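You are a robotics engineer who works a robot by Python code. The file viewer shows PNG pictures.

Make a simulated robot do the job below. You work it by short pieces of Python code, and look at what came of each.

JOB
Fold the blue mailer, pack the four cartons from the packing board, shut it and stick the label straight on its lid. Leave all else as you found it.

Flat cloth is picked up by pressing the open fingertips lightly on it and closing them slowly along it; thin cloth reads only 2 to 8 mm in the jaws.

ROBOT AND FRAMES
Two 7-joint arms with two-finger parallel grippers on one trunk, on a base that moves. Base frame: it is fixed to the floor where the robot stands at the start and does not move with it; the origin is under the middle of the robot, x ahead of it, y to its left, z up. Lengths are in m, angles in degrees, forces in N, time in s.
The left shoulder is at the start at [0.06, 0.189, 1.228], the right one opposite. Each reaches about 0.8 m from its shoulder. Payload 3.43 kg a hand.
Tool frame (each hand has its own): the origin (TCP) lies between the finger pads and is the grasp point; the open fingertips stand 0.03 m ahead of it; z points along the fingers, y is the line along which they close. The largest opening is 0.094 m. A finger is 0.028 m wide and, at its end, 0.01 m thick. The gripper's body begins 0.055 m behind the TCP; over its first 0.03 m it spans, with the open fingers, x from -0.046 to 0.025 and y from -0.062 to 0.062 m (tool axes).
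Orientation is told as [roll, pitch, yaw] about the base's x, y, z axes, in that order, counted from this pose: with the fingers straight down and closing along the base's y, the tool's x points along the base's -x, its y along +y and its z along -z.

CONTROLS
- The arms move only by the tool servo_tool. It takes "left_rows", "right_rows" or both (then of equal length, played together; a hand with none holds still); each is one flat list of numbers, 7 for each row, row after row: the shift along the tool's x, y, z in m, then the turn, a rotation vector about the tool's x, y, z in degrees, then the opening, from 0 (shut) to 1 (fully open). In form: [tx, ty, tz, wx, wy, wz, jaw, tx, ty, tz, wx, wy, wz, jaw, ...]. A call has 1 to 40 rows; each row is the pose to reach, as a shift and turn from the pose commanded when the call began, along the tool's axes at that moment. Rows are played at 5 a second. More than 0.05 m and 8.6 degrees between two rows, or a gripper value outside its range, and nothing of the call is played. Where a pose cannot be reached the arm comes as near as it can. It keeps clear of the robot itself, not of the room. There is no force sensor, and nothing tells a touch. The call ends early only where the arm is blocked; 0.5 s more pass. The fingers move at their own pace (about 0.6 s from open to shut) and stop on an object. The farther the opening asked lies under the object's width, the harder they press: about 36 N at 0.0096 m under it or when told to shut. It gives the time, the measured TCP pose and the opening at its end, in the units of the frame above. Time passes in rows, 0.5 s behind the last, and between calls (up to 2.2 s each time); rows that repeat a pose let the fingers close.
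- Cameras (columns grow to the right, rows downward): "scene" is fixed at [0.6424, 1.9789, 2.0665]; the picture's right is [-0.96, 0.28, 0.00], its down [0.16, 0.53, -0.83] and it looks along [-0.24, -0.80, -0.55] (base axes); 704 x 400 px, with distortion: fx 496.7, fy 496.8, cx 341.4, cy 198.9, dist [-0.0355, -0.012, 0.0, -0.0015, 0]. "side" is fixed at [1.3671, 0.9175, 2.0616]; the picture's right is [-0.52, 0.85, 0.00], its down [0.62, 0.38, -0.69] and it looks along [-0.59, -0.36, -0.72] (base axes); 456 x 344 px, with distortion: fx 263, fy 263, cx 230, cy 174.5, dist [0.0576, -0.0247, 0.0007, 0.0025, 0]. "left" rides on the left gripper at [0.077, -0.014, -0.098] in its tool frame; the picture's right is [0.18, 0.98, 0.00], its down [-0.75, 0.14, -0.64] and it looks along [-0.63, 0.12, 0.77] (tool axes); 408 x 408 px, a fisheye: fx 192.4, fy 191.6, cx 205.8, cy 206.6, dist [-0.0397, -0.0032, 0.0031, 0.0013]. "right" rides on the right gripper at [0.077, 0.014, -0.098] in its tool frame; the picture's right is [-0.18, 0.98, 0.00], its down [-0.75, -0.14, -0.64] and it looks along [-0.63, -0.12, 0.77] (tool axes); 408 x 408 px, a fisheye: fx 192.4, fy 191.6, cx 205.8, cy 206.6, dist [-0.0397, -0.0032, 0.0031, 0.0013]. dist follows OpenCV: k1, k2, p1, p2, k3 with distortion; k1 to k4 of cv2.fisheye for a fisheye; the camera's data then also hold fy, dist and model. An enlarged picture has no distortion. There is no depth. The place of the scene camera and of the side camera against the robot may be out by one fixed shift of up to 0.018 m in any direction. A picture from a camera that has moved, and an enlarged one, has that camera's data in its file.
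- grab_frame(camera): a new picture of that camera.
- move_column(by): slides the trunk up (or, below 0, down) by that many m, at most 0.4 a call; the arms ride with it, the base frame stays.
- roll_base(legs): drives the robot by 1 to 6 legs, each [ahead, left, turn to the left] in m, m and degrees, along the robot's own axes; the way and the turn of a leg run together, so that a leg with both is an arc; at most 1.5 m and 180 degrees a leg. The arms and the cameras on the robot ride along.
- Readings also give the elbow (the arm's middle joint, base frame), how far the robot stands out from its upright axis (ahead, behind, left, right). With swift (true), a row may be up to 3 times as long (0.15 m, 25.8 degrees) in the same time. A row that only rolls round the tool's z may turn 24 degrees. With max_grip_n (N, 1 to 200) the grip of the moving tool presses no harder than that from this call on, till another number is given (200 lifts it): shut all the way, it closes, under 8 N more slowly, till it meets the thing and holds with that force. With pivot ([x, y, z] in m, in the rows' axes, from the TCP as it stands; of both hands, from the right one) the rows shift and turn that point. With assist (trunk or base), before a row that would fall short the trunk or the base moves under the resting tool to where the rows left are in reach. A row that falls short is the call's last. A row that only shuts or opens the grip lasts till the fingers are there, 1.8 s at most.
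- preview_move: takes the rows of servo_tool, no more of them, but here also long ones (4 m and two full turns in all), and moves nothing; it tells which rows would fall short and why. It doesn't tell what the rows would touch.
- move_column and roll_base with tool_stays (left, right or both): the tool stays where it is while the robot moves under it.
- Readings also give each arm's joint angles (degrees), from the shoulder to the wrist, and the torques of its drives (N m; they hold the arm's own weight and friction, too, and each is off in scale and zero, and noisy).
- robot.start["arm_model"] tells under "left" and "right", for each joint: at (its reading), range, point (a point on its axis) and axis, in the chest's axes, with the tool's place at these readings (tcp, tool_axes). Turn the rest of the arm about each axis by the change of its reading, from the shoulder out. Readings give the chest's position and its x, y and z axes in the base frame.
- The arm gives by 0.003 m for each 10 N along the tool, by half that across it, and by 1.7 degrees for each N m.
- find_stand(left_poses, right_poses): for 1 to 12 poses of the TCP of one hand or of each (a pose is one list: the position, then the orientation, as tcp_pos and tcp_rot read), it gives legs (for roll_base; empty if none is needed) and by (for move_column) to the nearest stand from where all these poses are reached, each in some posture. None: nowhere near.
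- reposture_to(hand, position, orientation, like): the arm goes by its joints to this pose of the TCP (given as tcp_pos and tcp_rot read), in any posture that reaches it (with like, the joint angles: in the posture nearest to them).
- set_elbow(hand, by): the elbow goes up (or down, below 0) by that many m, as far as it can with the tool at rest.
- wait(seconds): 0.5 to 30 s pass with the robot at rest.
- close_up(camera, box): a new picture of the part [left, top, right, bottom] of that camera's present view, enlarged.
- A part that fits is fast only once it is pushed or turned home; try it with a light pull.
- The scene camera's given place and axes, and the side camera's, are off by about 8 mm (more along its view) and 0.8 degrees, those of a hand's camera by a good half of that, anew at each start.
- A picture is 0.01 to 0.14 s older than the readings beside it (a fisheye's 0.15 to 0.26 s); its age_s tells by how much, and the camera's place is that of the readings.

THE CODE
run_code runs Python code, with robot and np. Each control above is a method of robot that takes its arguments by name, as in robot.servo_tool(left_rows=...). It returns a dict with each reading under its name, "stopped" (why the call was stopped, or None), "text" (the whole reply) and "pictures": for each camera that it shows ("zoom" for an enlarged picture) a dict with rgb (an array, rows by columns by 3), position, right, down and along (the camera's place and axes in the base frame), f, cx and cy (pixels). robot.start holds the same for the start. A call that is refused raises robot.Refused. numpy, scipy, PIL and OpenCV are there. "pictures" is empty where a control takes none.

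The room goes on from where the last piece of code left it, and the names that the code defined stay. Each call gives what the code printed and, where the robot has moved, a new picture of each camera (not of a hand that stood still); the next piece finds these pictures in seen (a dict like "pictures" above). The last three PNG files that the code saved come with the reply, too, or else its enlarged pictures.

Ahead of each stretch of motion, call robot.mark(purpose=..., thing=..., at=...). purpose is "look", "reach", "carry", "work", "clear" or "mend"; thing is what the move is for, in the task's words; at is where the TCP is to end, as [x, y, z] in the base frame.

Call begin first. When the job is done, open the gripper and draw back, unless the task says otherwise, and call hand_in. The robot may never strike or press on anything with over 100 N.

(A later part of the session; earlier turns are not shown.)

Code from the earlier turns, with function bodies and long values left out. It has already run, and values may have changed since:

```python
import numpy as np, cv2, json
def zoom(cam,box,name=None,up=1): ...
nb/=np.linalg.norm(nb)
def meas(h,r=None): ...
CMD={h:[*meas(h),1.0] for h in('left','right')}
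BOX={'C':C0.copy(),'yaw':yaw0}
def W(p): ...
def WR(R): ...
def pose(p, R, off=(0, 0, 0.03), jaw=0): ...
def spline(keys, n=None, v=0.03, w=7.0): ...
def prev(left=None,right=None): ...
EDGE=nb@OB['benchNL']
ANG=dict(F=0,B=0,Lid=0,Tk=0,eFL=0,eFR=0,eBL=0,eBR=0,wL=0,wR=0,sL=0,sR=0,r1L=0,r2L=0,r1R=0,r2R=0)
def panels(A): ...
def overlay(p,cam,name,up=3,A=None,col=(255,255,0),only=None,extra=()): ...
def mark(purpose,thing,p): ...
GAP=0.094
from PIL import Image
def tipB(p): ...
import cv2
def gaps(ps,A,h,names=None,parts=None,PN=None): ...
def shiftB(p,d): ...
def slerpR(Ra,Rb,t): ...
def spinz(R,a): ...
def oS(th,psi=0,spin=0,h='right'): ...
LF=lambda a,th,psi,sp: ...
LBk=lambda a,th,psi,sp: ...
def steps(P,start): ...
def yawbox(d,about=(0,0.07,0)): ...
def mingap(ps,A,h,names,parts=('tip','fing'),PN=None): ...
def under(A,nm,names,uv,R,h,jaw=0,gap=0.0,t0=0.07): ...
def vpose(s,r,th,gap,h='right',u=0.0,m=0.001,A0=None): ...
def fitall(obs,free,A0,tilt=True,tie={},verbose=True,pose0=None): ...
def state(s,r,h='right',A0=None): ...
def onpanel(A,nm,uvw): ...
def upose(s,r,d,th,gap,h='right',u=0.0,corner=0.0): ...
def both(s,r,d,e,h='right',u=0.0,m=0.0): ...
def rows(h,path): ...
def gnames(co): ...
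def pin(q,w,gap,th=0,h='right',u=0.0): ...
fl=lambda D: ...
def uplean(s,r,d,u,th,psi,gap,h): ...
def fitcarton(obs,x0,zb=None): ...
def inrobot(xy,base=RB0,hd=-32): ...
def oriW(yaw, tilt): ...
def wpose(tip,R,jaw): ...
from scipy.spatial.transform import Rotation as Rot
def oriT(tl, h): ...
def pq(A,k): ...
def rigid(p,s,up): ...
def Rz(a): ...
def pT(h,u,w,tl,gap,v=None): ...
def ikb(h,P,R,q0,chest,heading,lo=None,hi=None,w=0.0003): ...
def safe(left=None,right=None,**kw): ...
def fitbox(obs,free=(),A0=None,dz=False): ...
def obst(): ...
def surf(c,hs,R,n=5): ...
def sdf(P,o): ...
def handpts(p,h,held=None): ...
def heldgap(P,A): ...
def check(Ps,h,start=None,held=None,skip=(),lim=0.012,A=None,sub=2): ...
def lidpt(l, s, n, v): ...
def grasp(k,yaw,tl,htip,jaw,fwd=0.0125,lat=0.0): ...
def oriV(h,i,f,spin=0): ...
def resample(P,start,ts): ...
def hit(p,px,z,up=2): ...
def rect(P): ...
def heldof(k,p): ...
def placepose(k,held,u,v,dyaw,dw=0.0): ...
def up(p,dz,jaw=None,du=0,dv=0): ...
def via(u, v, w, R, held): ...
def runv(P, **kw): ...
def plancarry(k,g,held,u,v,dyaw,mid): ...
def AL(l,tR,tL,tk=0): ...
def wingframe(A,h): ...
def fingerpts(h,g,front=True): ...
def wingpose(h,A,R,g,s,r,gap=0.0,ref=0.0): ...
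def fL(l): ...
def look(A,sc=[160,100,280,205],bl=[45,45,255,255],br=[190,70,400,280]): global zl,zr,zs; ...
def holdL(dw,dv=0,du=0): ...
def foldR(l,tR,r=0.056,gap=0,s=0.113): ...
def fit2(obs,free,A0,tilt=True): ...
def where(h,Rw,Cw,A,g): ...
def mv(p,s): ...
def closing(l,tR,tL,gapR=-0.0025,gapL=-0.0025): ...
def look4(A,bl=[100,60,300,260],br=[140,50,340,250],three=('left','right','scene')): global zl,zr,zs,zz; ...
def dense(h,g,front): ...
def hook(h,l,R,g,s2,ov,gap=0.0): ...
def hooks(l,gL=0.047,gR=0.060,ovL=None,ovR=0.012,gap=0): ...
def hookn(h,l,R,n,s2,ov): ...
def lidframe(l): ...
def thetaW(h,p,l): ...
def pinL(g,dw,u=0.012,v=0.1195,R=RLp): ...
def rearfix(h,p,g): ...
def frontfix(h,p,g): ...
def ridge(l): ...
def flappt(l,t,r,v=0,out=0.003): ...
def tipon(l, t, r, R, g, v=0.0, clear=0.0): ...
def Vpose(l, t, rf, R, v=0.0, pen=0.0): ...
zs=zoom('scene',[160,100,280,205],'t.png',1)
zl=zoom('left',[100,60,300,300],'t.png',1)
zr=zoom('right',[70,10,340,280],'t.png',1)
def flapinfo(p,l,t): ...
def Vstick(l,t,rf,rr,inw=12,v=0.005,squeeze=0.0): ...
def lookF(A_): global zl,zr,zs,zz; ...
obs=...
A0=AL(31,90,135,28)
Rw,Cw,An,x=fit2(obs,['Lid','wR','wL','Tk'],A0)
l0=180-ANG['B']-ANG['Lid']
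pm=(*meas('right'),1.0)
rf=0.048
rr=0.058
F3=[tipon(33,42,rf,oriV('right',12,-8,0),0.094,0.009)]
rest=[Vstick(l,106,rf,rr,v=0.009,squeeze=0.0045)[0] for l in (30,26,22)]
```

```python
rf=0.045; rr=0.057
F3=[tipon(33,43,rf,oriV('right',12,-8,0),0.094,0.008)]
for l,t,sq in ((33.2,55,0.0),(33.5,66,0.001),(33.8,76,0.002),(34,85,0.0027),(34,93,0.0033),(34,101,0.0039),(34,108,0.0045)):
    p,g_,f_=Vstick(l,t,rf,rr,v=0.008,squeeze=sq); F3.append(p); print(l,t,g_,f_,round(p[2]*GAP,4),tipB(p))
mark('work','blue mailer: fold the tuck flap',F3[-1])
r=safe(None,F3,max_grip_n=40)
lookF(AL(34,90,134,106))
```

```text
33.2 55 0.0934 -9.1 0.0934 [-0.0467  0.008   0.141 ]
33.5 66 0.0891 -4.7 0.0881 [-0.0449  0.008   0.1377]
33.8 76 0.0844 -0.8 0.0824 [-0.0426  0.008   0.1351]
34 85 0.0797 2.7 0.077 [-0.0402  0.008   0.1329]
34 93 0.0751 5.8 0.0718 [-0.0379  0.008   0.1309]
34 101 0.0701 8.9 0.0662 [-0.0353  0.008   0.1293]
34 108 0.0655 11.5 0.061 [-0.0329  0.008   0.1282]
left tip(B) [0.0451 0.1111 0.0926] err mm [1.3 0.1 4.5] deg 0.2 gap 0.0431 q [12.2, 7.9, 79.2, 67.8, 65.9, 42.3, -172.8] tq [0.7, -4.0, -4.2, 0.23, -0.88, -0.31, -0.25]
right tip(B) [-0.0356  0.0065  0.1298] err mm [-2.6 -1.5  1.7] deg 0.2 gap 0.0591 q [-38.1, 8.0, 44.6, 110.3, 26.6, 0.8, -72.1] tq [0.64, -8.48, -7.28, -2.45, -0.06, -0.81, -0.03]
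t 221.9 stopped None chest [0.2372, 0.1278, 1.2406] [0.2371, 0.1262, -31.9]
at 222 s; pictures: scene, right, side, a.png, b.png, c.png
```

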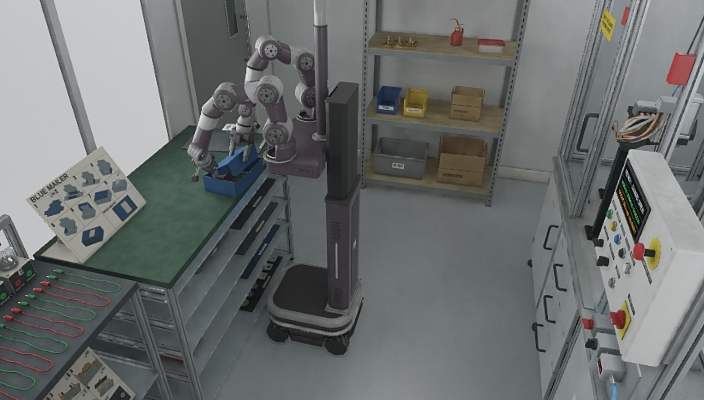

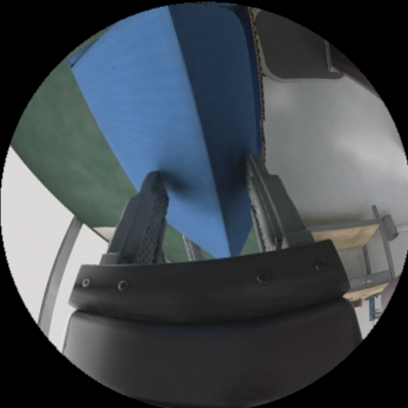

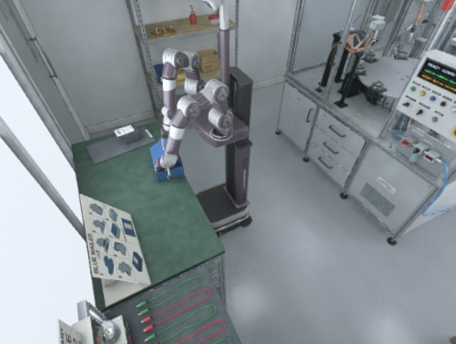

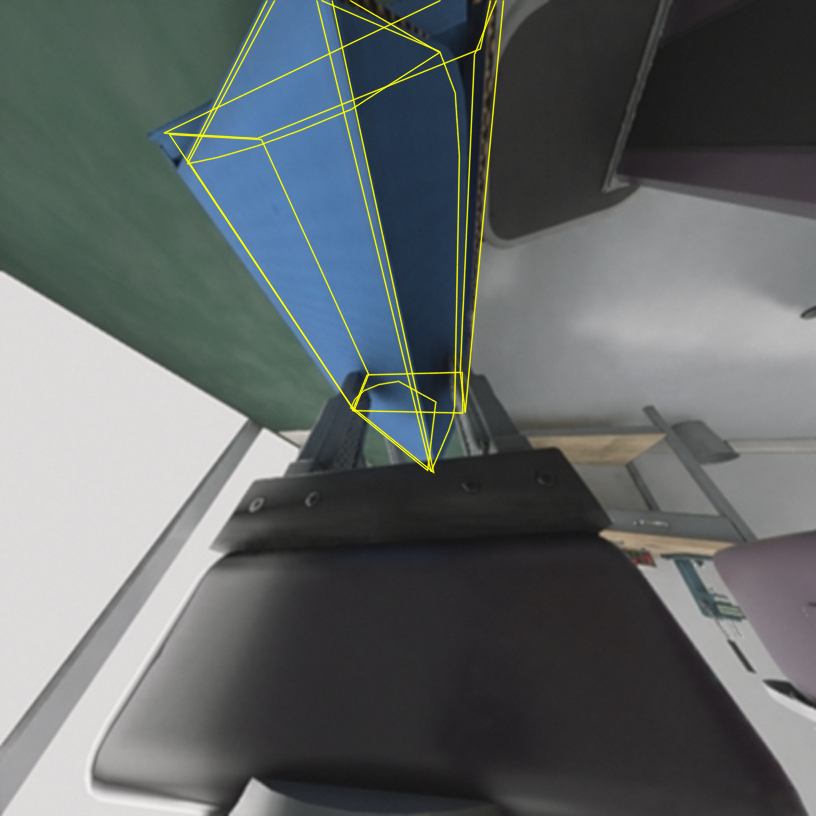

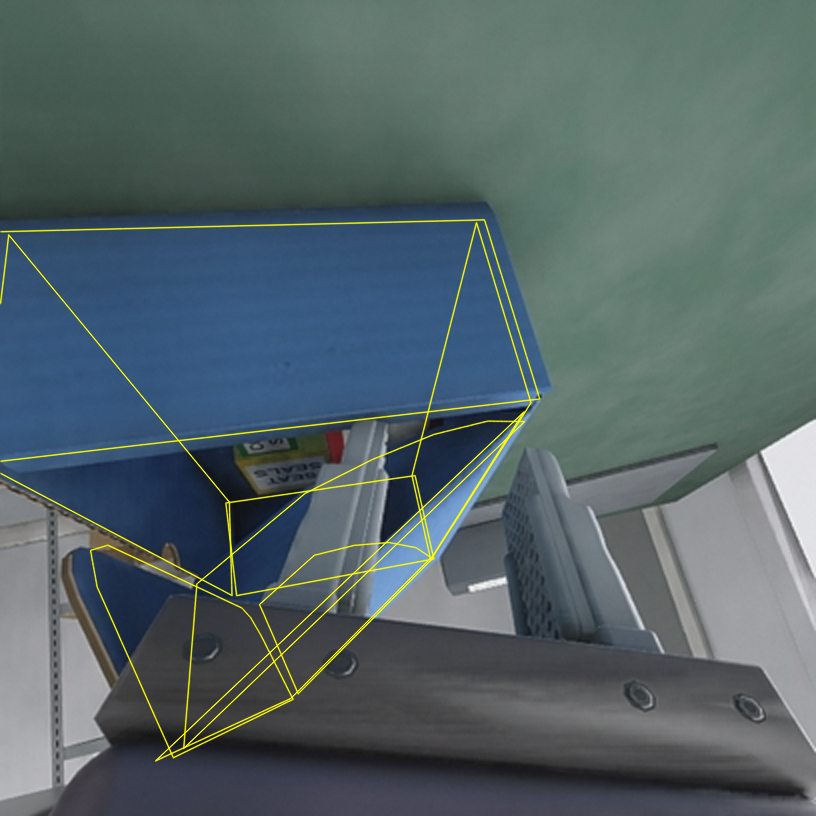

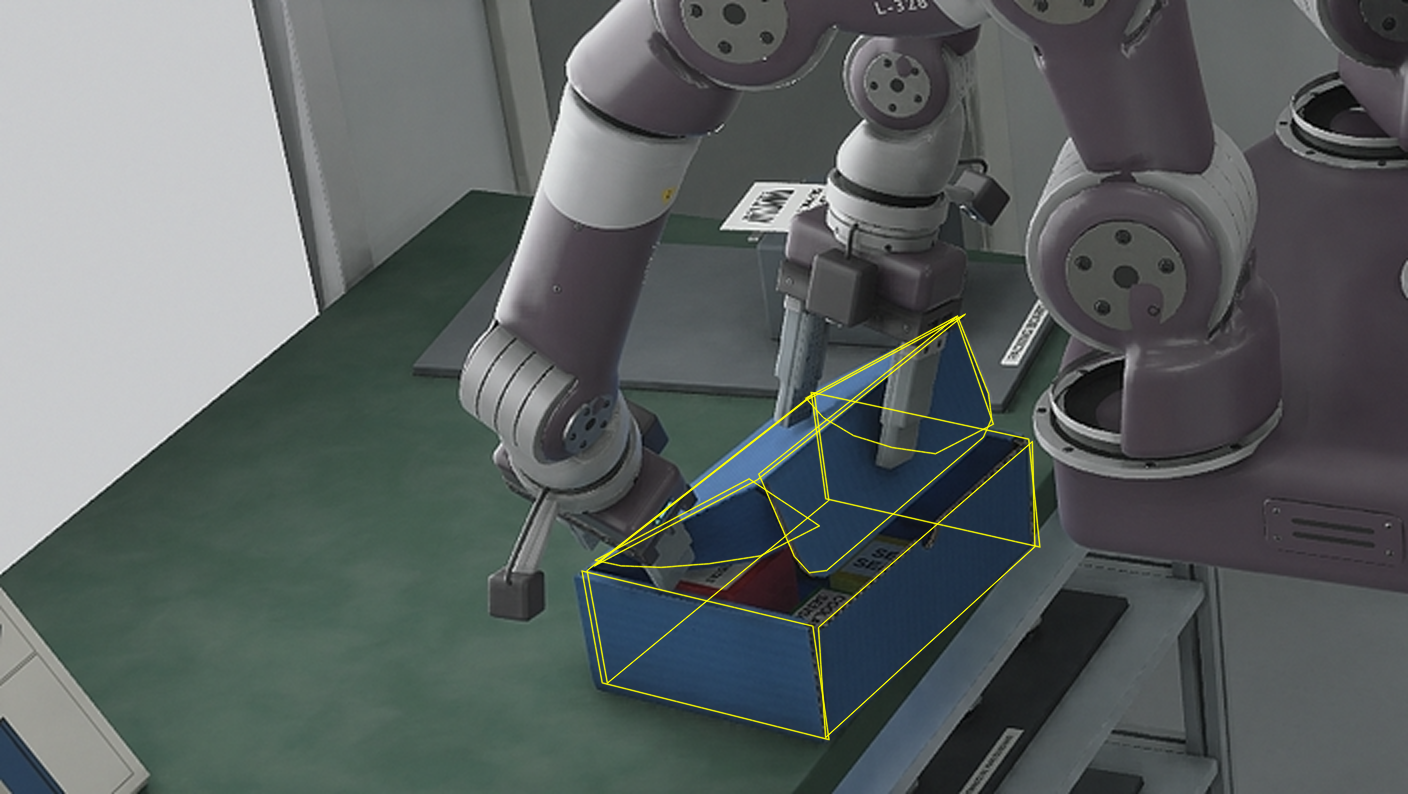

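```python
zr=zoom('right',[60,0,300,240],'t.png',1)
overlay(zr,'right','a.png',2,AL(33,90,134,103),only=[])
overlay(zl,'left','b.png',2,AL(33,90,134,103),only=[])
overlay(zs,'scene','c.png',2,AL(33,90,134,103),only=[])
```

```text
at 222 s; pictures: a.png, b.png, c.png
```

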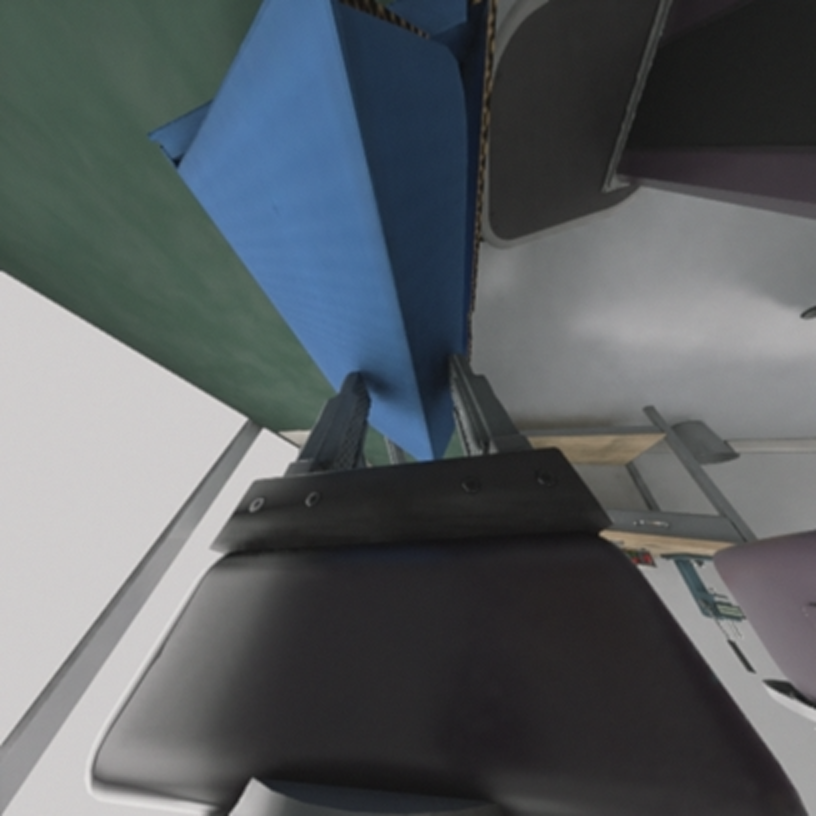

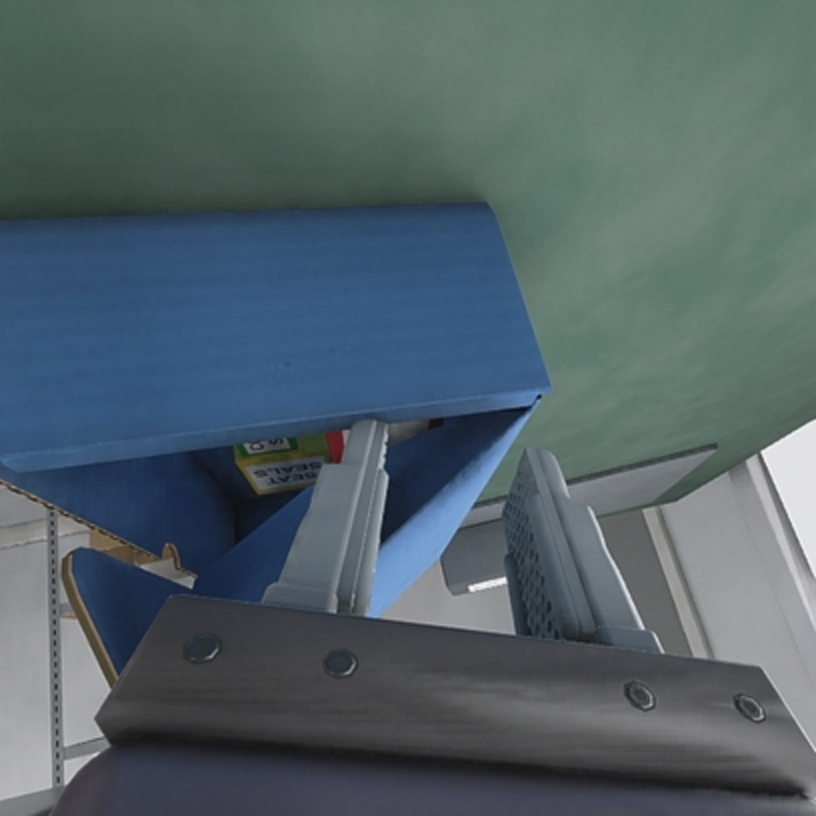

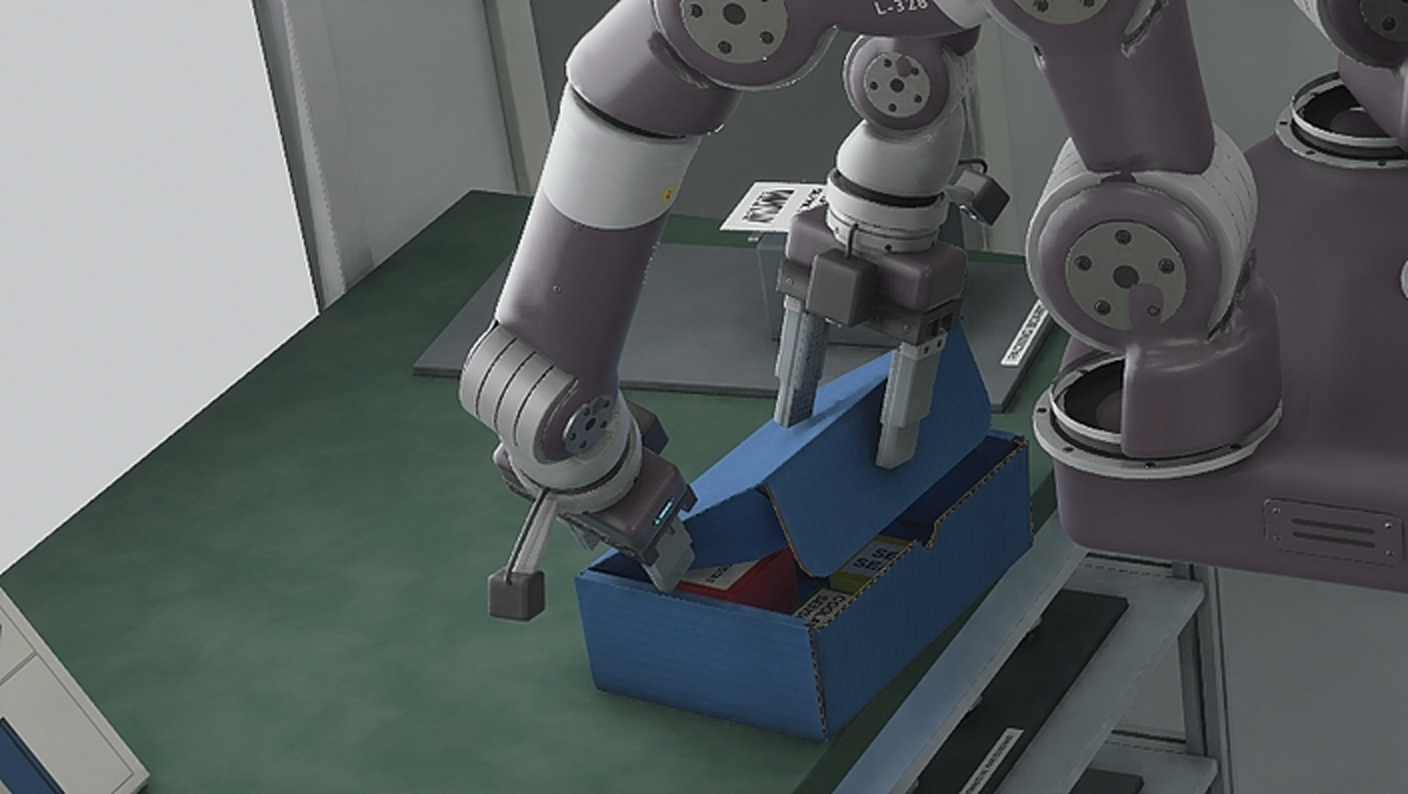

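```python
obs=[(zs,'scene',2,[((-0.08,0.124,-0.003),(824,742)),((0.08,0.124,0.078),(577,577)),((0.08,0.124,-0.003),(597,688)),((-0.08,-0.124,-0.003),(1033,545)),(('Lid',2),(762,486)),(('Tk',4),(826,576)),(('Tk',5),(807,572)),(('Tk',6),(795,555)),(('Tk',2),(990,420)),(('F',2),(813,630)),(('F',1),(1026,443))]),
(zr,'right',2,[((0.08,-0.124,0.0765),(148,135))]),
(zl,'left',2,[((0.08,0.124,-0.003),(489,202)),((0.08,0.124,0.0765),(551,387)),(('Tk',4),(86,548)),(('Tk',5),(74,553)),(('Tk',6),(72,575))])]
Rw,Cw,An,x=fit2(obs,['Lid','Tk','F'],AL(33,90,134,103))
BOX['C']=np.r_[Cw[:2],0.8638]; BOX['yaw']+=x[2]; ANG.update(An); l0=180-ANG['B']-ANG['Lid']; t0=ANG['Tk']
print(BOX, BOX['C']@nb-EDGE-0.005)
pm=(*meas('right'),0.0591/GAP); print(flapinfo(pm,l0,t0), tipB(pm), tipB(CMD['right']))
print(np.round(panels(ANG)['F'][0],4))
for t in (t0,t0+3,t0+6):
  for l in (l0,30,28,27,26,24,22,20,18):
    print(round(t,1),l,np.round(flappt(l,t,0.073),4),np.round(flappt(l,t,0.045),4))
```

```text
du,dv,dyaw,roll,pitch [ 0.0023  0.0025  0.7155 -0.7836 -0.3834] {'Lid': np.float64(56.6), 'Tk': np.float64(102.3), 'F': np.float64(85.5)} l 33.4 res [0.7 1.2 0.5 0.9 1.6 1.  1.4 1.2 0.8 0.6 1.3 1.9 0.4 0.5 1.  1.2 3. ]
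{'C': array([ 0.5616, -0.0514,  0.8638]), 'yaw': np.float64(-38.763483980060435)} 0.06669789959167377
{'rf': 0.042, 'gapf': -0.0016, 'pad': True, 'rr': 0.0496, 'gapr': -0.0027} [-0.0379  0.0045  0.1298] [-0.0352  0.006   0.1282]
[[-0.077  -0.12   -0.0014]
 [-0.0831 -0.12    0.0759]
 [-0.0831  0.12    0.0759]
 [-0.077   0.12   -0.0014]]
102.3 33.38304613339221 [-0.0791  0.      0.0929] [-0.069  0.     0.119]
102.3 30 [-0.0798  0.      0.0836] [-0.0713  0.      0.1102]
102.3 28 [-0.0799  0.      0.078 ] [-0.0723  0.      0.105 ]
102.3 27 [-0.0799  0.      0.0753] [-0.0728  0.      0.1024]
102.3 26 [-0.0798  0.      0.0725] [-0.0732  0.      0.0997]
102.3 24 [-0.0796  0.      0.067 ] [-0.0739  0.      0.0944]
102.3 22 [-0.0791  0.      0.0615] [-0.0744  0.      0.0891]
102.3 20 [-0.0785  0.      0.056 ] [-0.0748  0.      0.0837]
102.3 18 [-0.0777  0.      0.0505] [-0.0749  0.      0.0784]
105.3 33.38304613339221 [-0.0756  0.      0.0915] [-0.0669  0.      0.1181]
105.3 30 [-0.0761  0.      0.0823] [-0.0691  0.      0.1094]
105.3 28 [-0.0762  0.      0.0769] [-0.0701  0.      0.1043]
105.3 27 [-0.0762  0.      0.0742] [-0.0705  0.      0.1017]
105.3 26 [-0.0761  0.      0.0715] [-0.071   0.      0.0991]
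105.3 24 [-0.0759  0.      0.0661] [-0.0716  0.      0.0938]
105.3 22 [-0.0754  0.      0.0608] [-0.0721  0.      0.0886]
105.3 20 [-0.0747  0.      0.0554] [-0.0724  0.      0.0833]
105.3 18 [-0.0739  0.      0.0501] [-0.0726  0.      0.078 ]
108.3 33.38304613339221 [-0.0719  0.      0.0902] [-0.0647  0.      0.1173]
108.3 30 [-0.0725  0.      0.0813] [-0.0668  0.      0.1087]
108.3 28 [-0.0725  0.      0.076 ] [-0.0678  0.      0.1036]
108.3 27 [-0.0725  0.      0.0734] [-0.0683  0.      0.1011]
108.3 26 [-0.0724  0.      0.0708] [-0.0687  0.      0.0985]
108.3 24 [-0.0721  0.      0.0655] [-0.0693  0.      0.0934]
108.3 22 [-0.0716  0.      0.0603] [-0.0698  0.      0.0882]
108.3 20 [-0.0709  0.      0.055 ] [-0.0701  0.      0.083 ]
108.3 18 [-0.0701  0.      0.0498] [-0.0702  0.      0.0778]
at 222 s; pictures: none, as the robot has not moved
```

```python
def rothinge(p,dl):
    # turn a world pose about the lid's hinge, dl>0 closes
    o_=W(lidframe(30)[0]); ax=WR(np.eye(3))[:,1]; Rm=Rot.from_rotvec(-ax*np.radians(dl)).as_matrix()
    return (o_+Rm@(p[0]-o_),Rm@p[1],p[2])
pV=rearfix('right',CMD['right'],0.057)
pV=(pV[0],pV[1],pV[2])
Rp=[pV,pV,rothinge(pV,2),rothinge(pV,4.5),rothinge(pV,7.5),rothinge(pV,10.5),rothinge(pV,13.5)]
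for p,dl in zip(Rp,(0,0,2,4.5,7.5,10.5,13.5)): print(tipB(p),flapinfo((p[0],p[1],0.0555/GAP),l0-dl,108))
pl0=CMD['left']
park=pose((0.02,0.24,0.17),oriV('left',25,8,0),jaw=0.05/GAP)
Lp=[up(pl0,0.007,dv=0.006),up(pl0,0.012,dv=0.026)]
Lp+=spline([Lp[-1],up(pl0,0.03,dv=0.065),park],n=5)
print(check(Lp,'left',skip=('red','yellow','black','green')))
print(prev(Lp,Rp))
print({k:round(v,3) for k,v in gaps(Rp[-1],AL(l0-13.5,90,91,108),'right').items() if v<0.015})
```

```text
[-0.0332  0.006   0.1286] {'rf': 0.0409, 'gapf': -0.004, 'pad': True, 'rr': 0.0529, 'gapr': -0.0024}
[-0.0332  0.006   0.1286] {'rf': 0.0409, 'gapf': -0.004, 'pad': True, 'rr': 0.0529, 'gapr': -0.0024}
[-0.035   0.006   0.1247] {'rf': 0.0408, 'gapf': -0.0039, 'pad': True, 'rr': 0.0528, 'gapr': -0.0024}
[-0.037   0.006   0.1197] {'rf': 0.0408, 'gapf': -0.0039, 'pad': True, 'rr': 0.0528, 'gapr': -0.0024}
[-0.0391  0.006   0.1136] {'rf': 0.0408, 'gapf': -0.0038, 'pad': True, 'rr': 0.0527, 'gapr': -0.0024}
[-0.041   0.006   0.1075] {'rf': 0.0408, 'gapf': -0.0037, 'pad': True, 'rr': 0.0526, 'gapr': -0.0024}
[-0.0425  0.006   0.1012] {'rf': 0.0407, 'gapf': -0.0036, 'pad': True, 'rr': 0.0525, 'gapr': -0.0024}
{'Lid/tip': (0.0056, 0), 'Lid/fing': (0.0051, 0), 'wL/tip': (0.004, 0), 'wL/fing': (0.0045, 0), 'sL/tip': (-0.0015, 0), 'rL/tip': (-0.0017, 0), 'iL/tip': (0.0014, 0)}
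every row is in reach
{'F/tip': np.float64(0.01), 'Lid/tip': np.float64(-0.001), 'Tk/tip': np.float64(-0.001), 'Tk/fing': np.float64(0.011)}
at 222 s; pictures: scene, side
```

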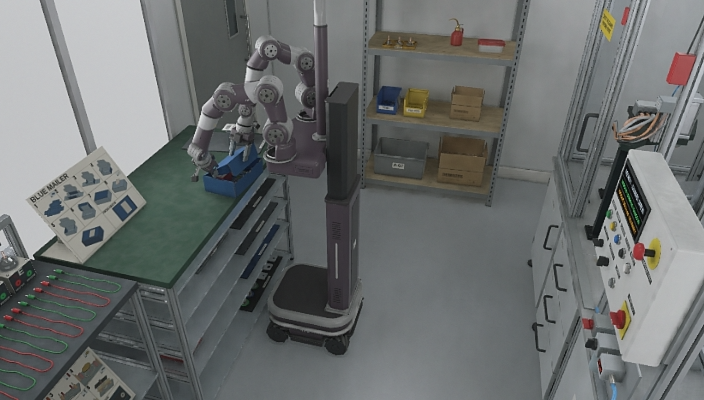

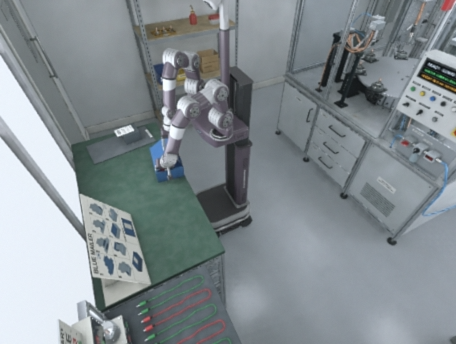

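```python
mark('clear','blue mailer: left hand out from under the lid',park)
r=safe(Lp,[pV]*len(Lp))
lookF(AL(l0,90,91,108))
```

```text
left tip(B) [0.0205 0.2398 0.1689] err mm [ 0.6 -0.1 -1.1] deg 0.3 gap 0.05 q [26.0, 7.1, 59.9, 72.7, 31.9, 52.9, -147.2] tq [0.44, -10.31, -8.05, -2.95, 0.57, 0.36, -0.23]
right tip(B) [-0.0338  0.0044  0.1293] err mm [-0.8 -1.5  0.7] deg 0.5 gap 0.0569 q [-37.9, 8.0, 44.7, 110.3, 26.4, 0.2, -72.2] tq [0.24, -8.19, -7.13, -2.48, -0.05, -0.36, 0.04]
t 224.9 stopped None chest [0.2388, 0.1283, 1.2412] [0.2371, 0.1262, -31.9]
at 225 s; pictures: scene, left, side, a.png, b.png, c.png
```

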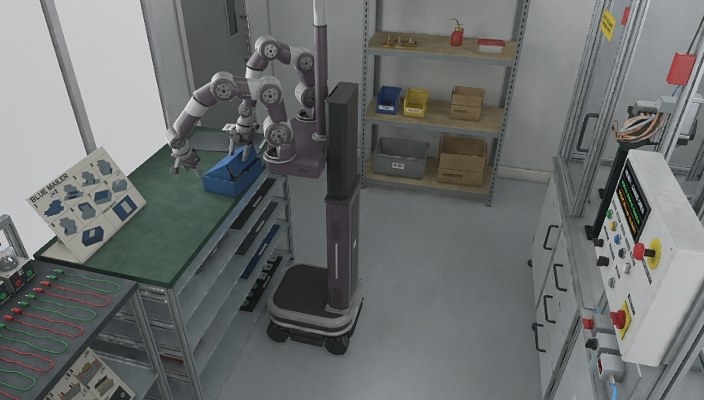

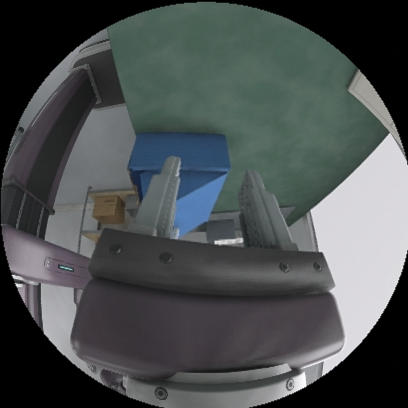

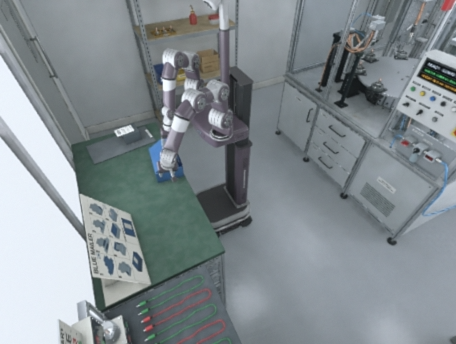

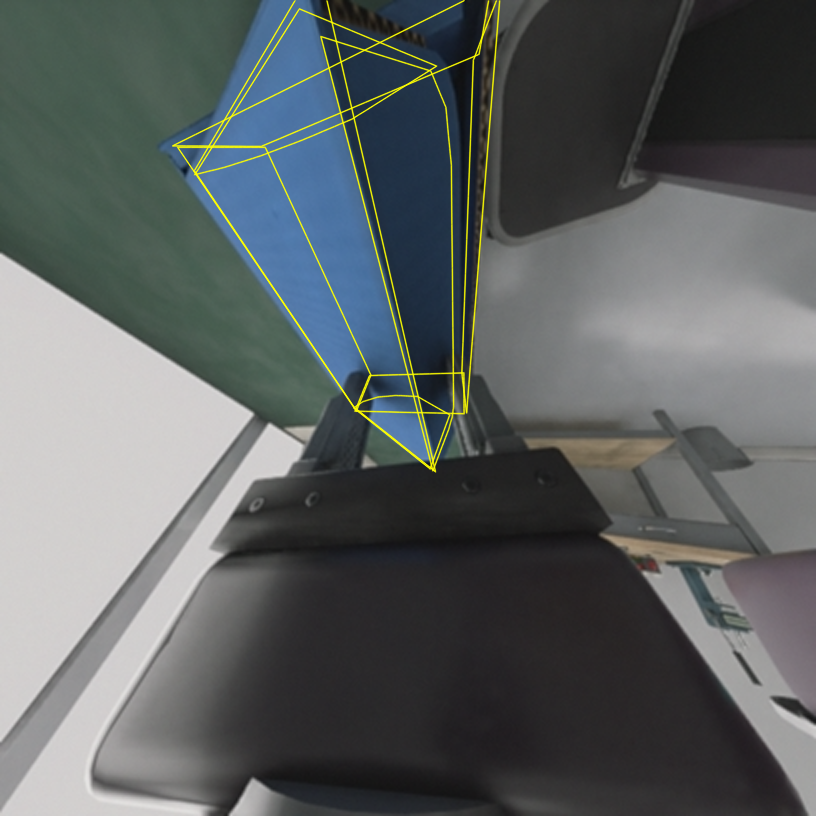

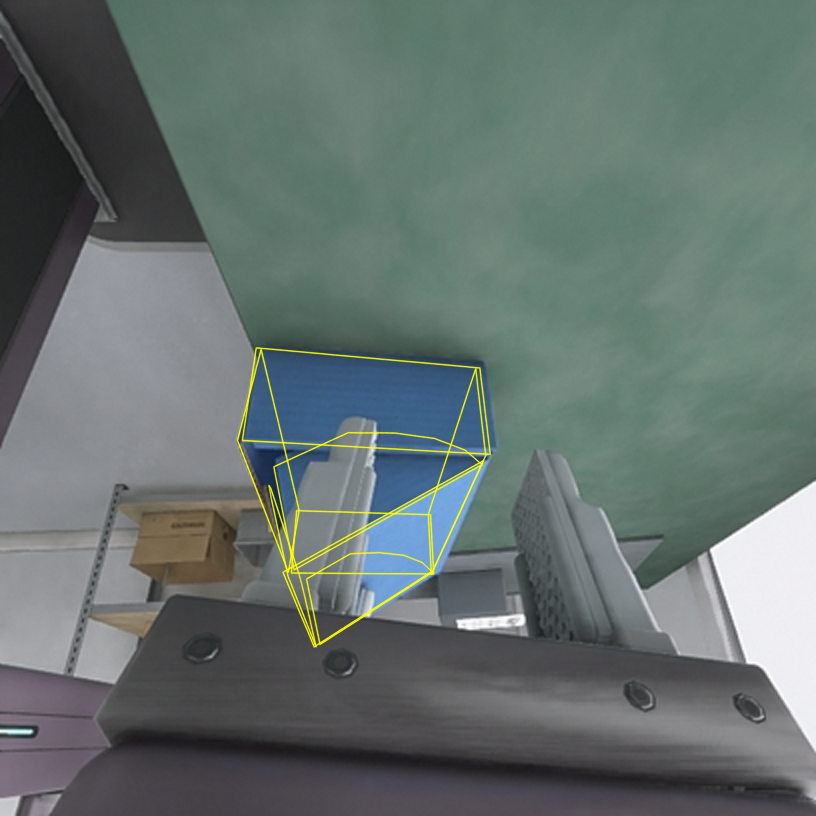

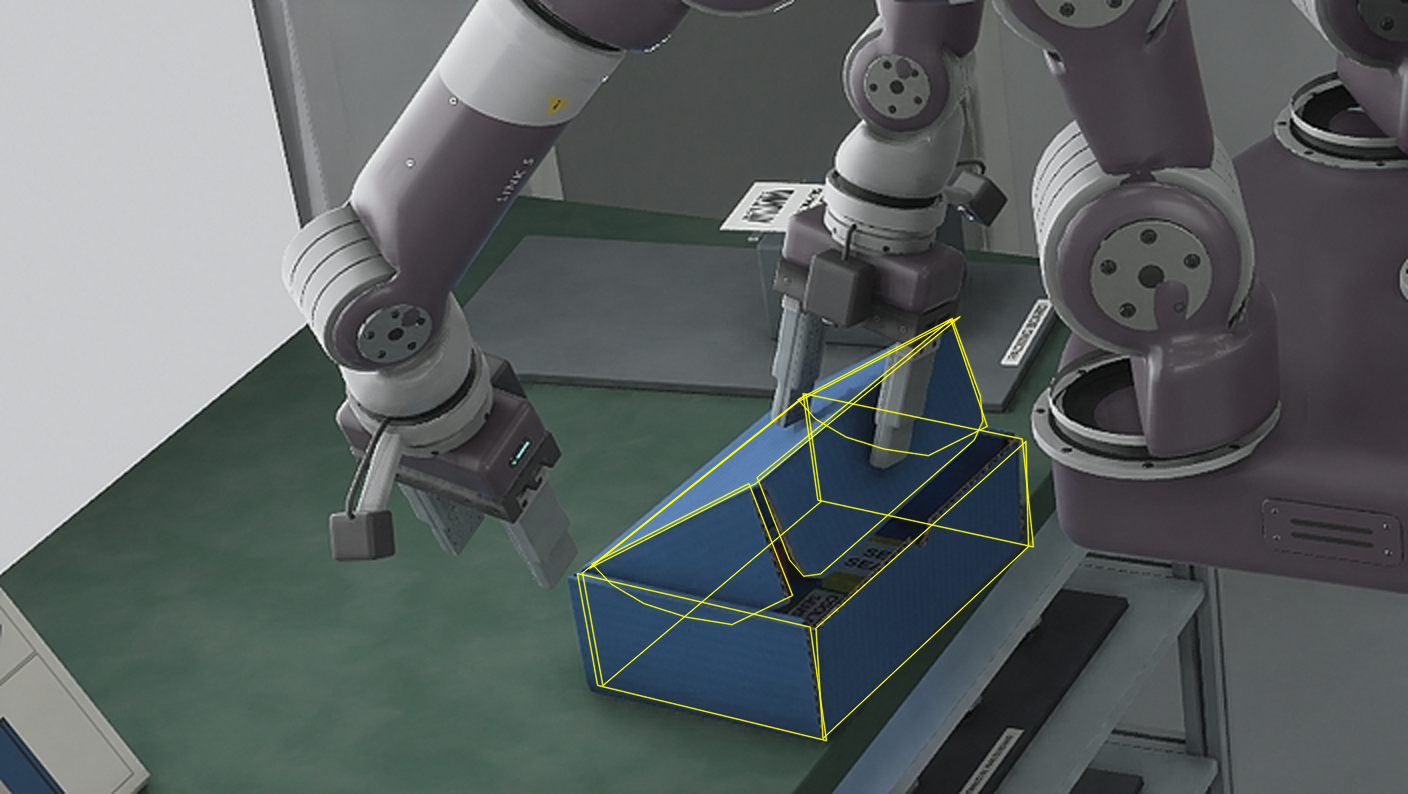

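```python
za=zoom('left',[115,145,185,215],'t.png',1)
A_=AL(l0,90,91,105)
overlay(za,'left','a.png',2,A_,only=['Tk','F','sL'])
overlay(za,'left','b.png',2,A_,only=[])
overlay(zs,'scene','c.png',2,A_,only=[])
```

```text
at 225 s; pictures: a.png, b.png, c.png
```

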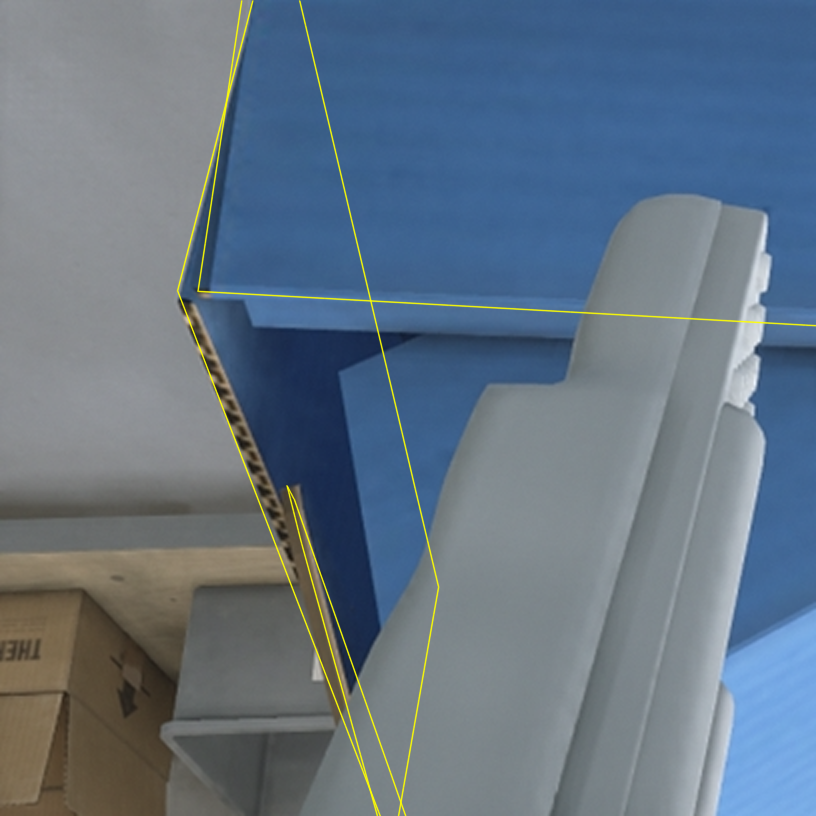

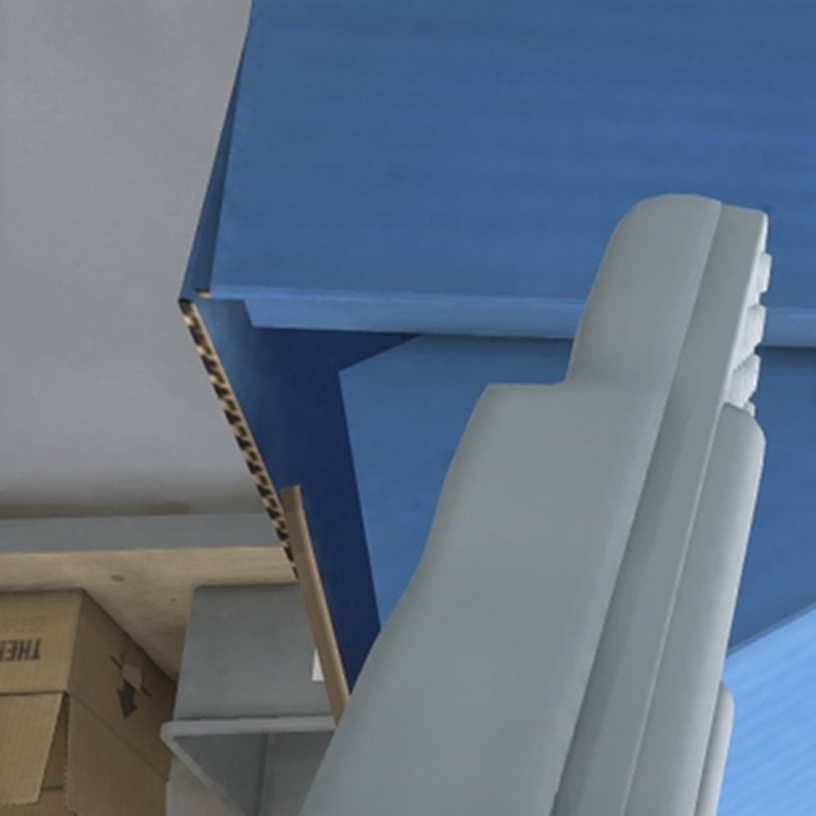

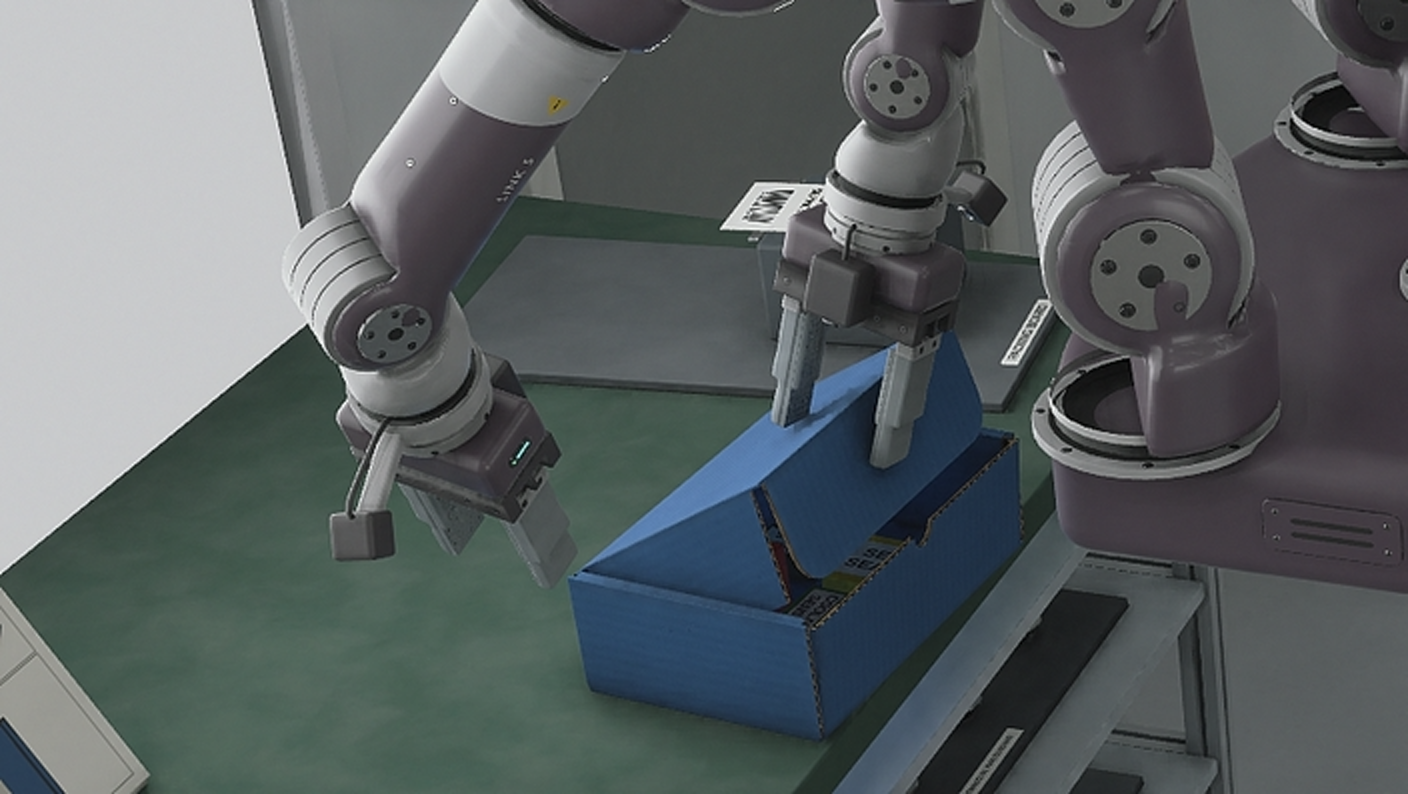

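```python
Rp=[up(rothinge(pV,dl),0,du=du) for dl,du in ((3,0.001),(6.5,0.002),(10,0.003),(13.5,0.003))]
mark('work','blue mailer: lower the lid, tuck flap inside the front wall',Rp[-1])
r=safe(None,Rp)
A_=AL(l0-13.5,90,91,105)
za=zoom('left',[100,120,240,240],'t.png',1); zs=zoom('scene',[190,130,280,205],'t.png',1); zr=zoom('right',[150,40,330,260],'t.png',1)
overlay(za,'left','a.png',2,A_,only=['Tk','F','sL','Lid','wL'])
overlay(zr,'right','b.png',2,A_,only=[])
overlay(zs,'scene','c.png',2,A_,only=[])
```

```text
left tip(B) [0.0207 0.2404 0.1687] err mm [ 0.8  0.5 -1.3] deg 0.3 gap 0.05 q [26.0, 7.8, 58.2, 74.1, 32.1, 52.6, -147.5] tq [0.71, -10.07, -7.97, -3.3, 0.55, 0.42, -0.28]
right tip(B) [-0.0389  0.0052  0.0999] err mm [ 0.5 -0.8 -1.3] deg 0.6 gap 0.0568 q [-47.2, 12.1, 49.8, 113.7, 32.5, -24.0, -71.3] tq [0.3, -8.68, -6.88, -0.9, -0.03, -0.33, -0.02]
t 226.2 stopped None chest [0.2396, 0.1298, 1.2392] [0.2372, 0.1262, -31.9]
at 226 s; pictures: scene, right, side, a.png, b.png, c.png
```

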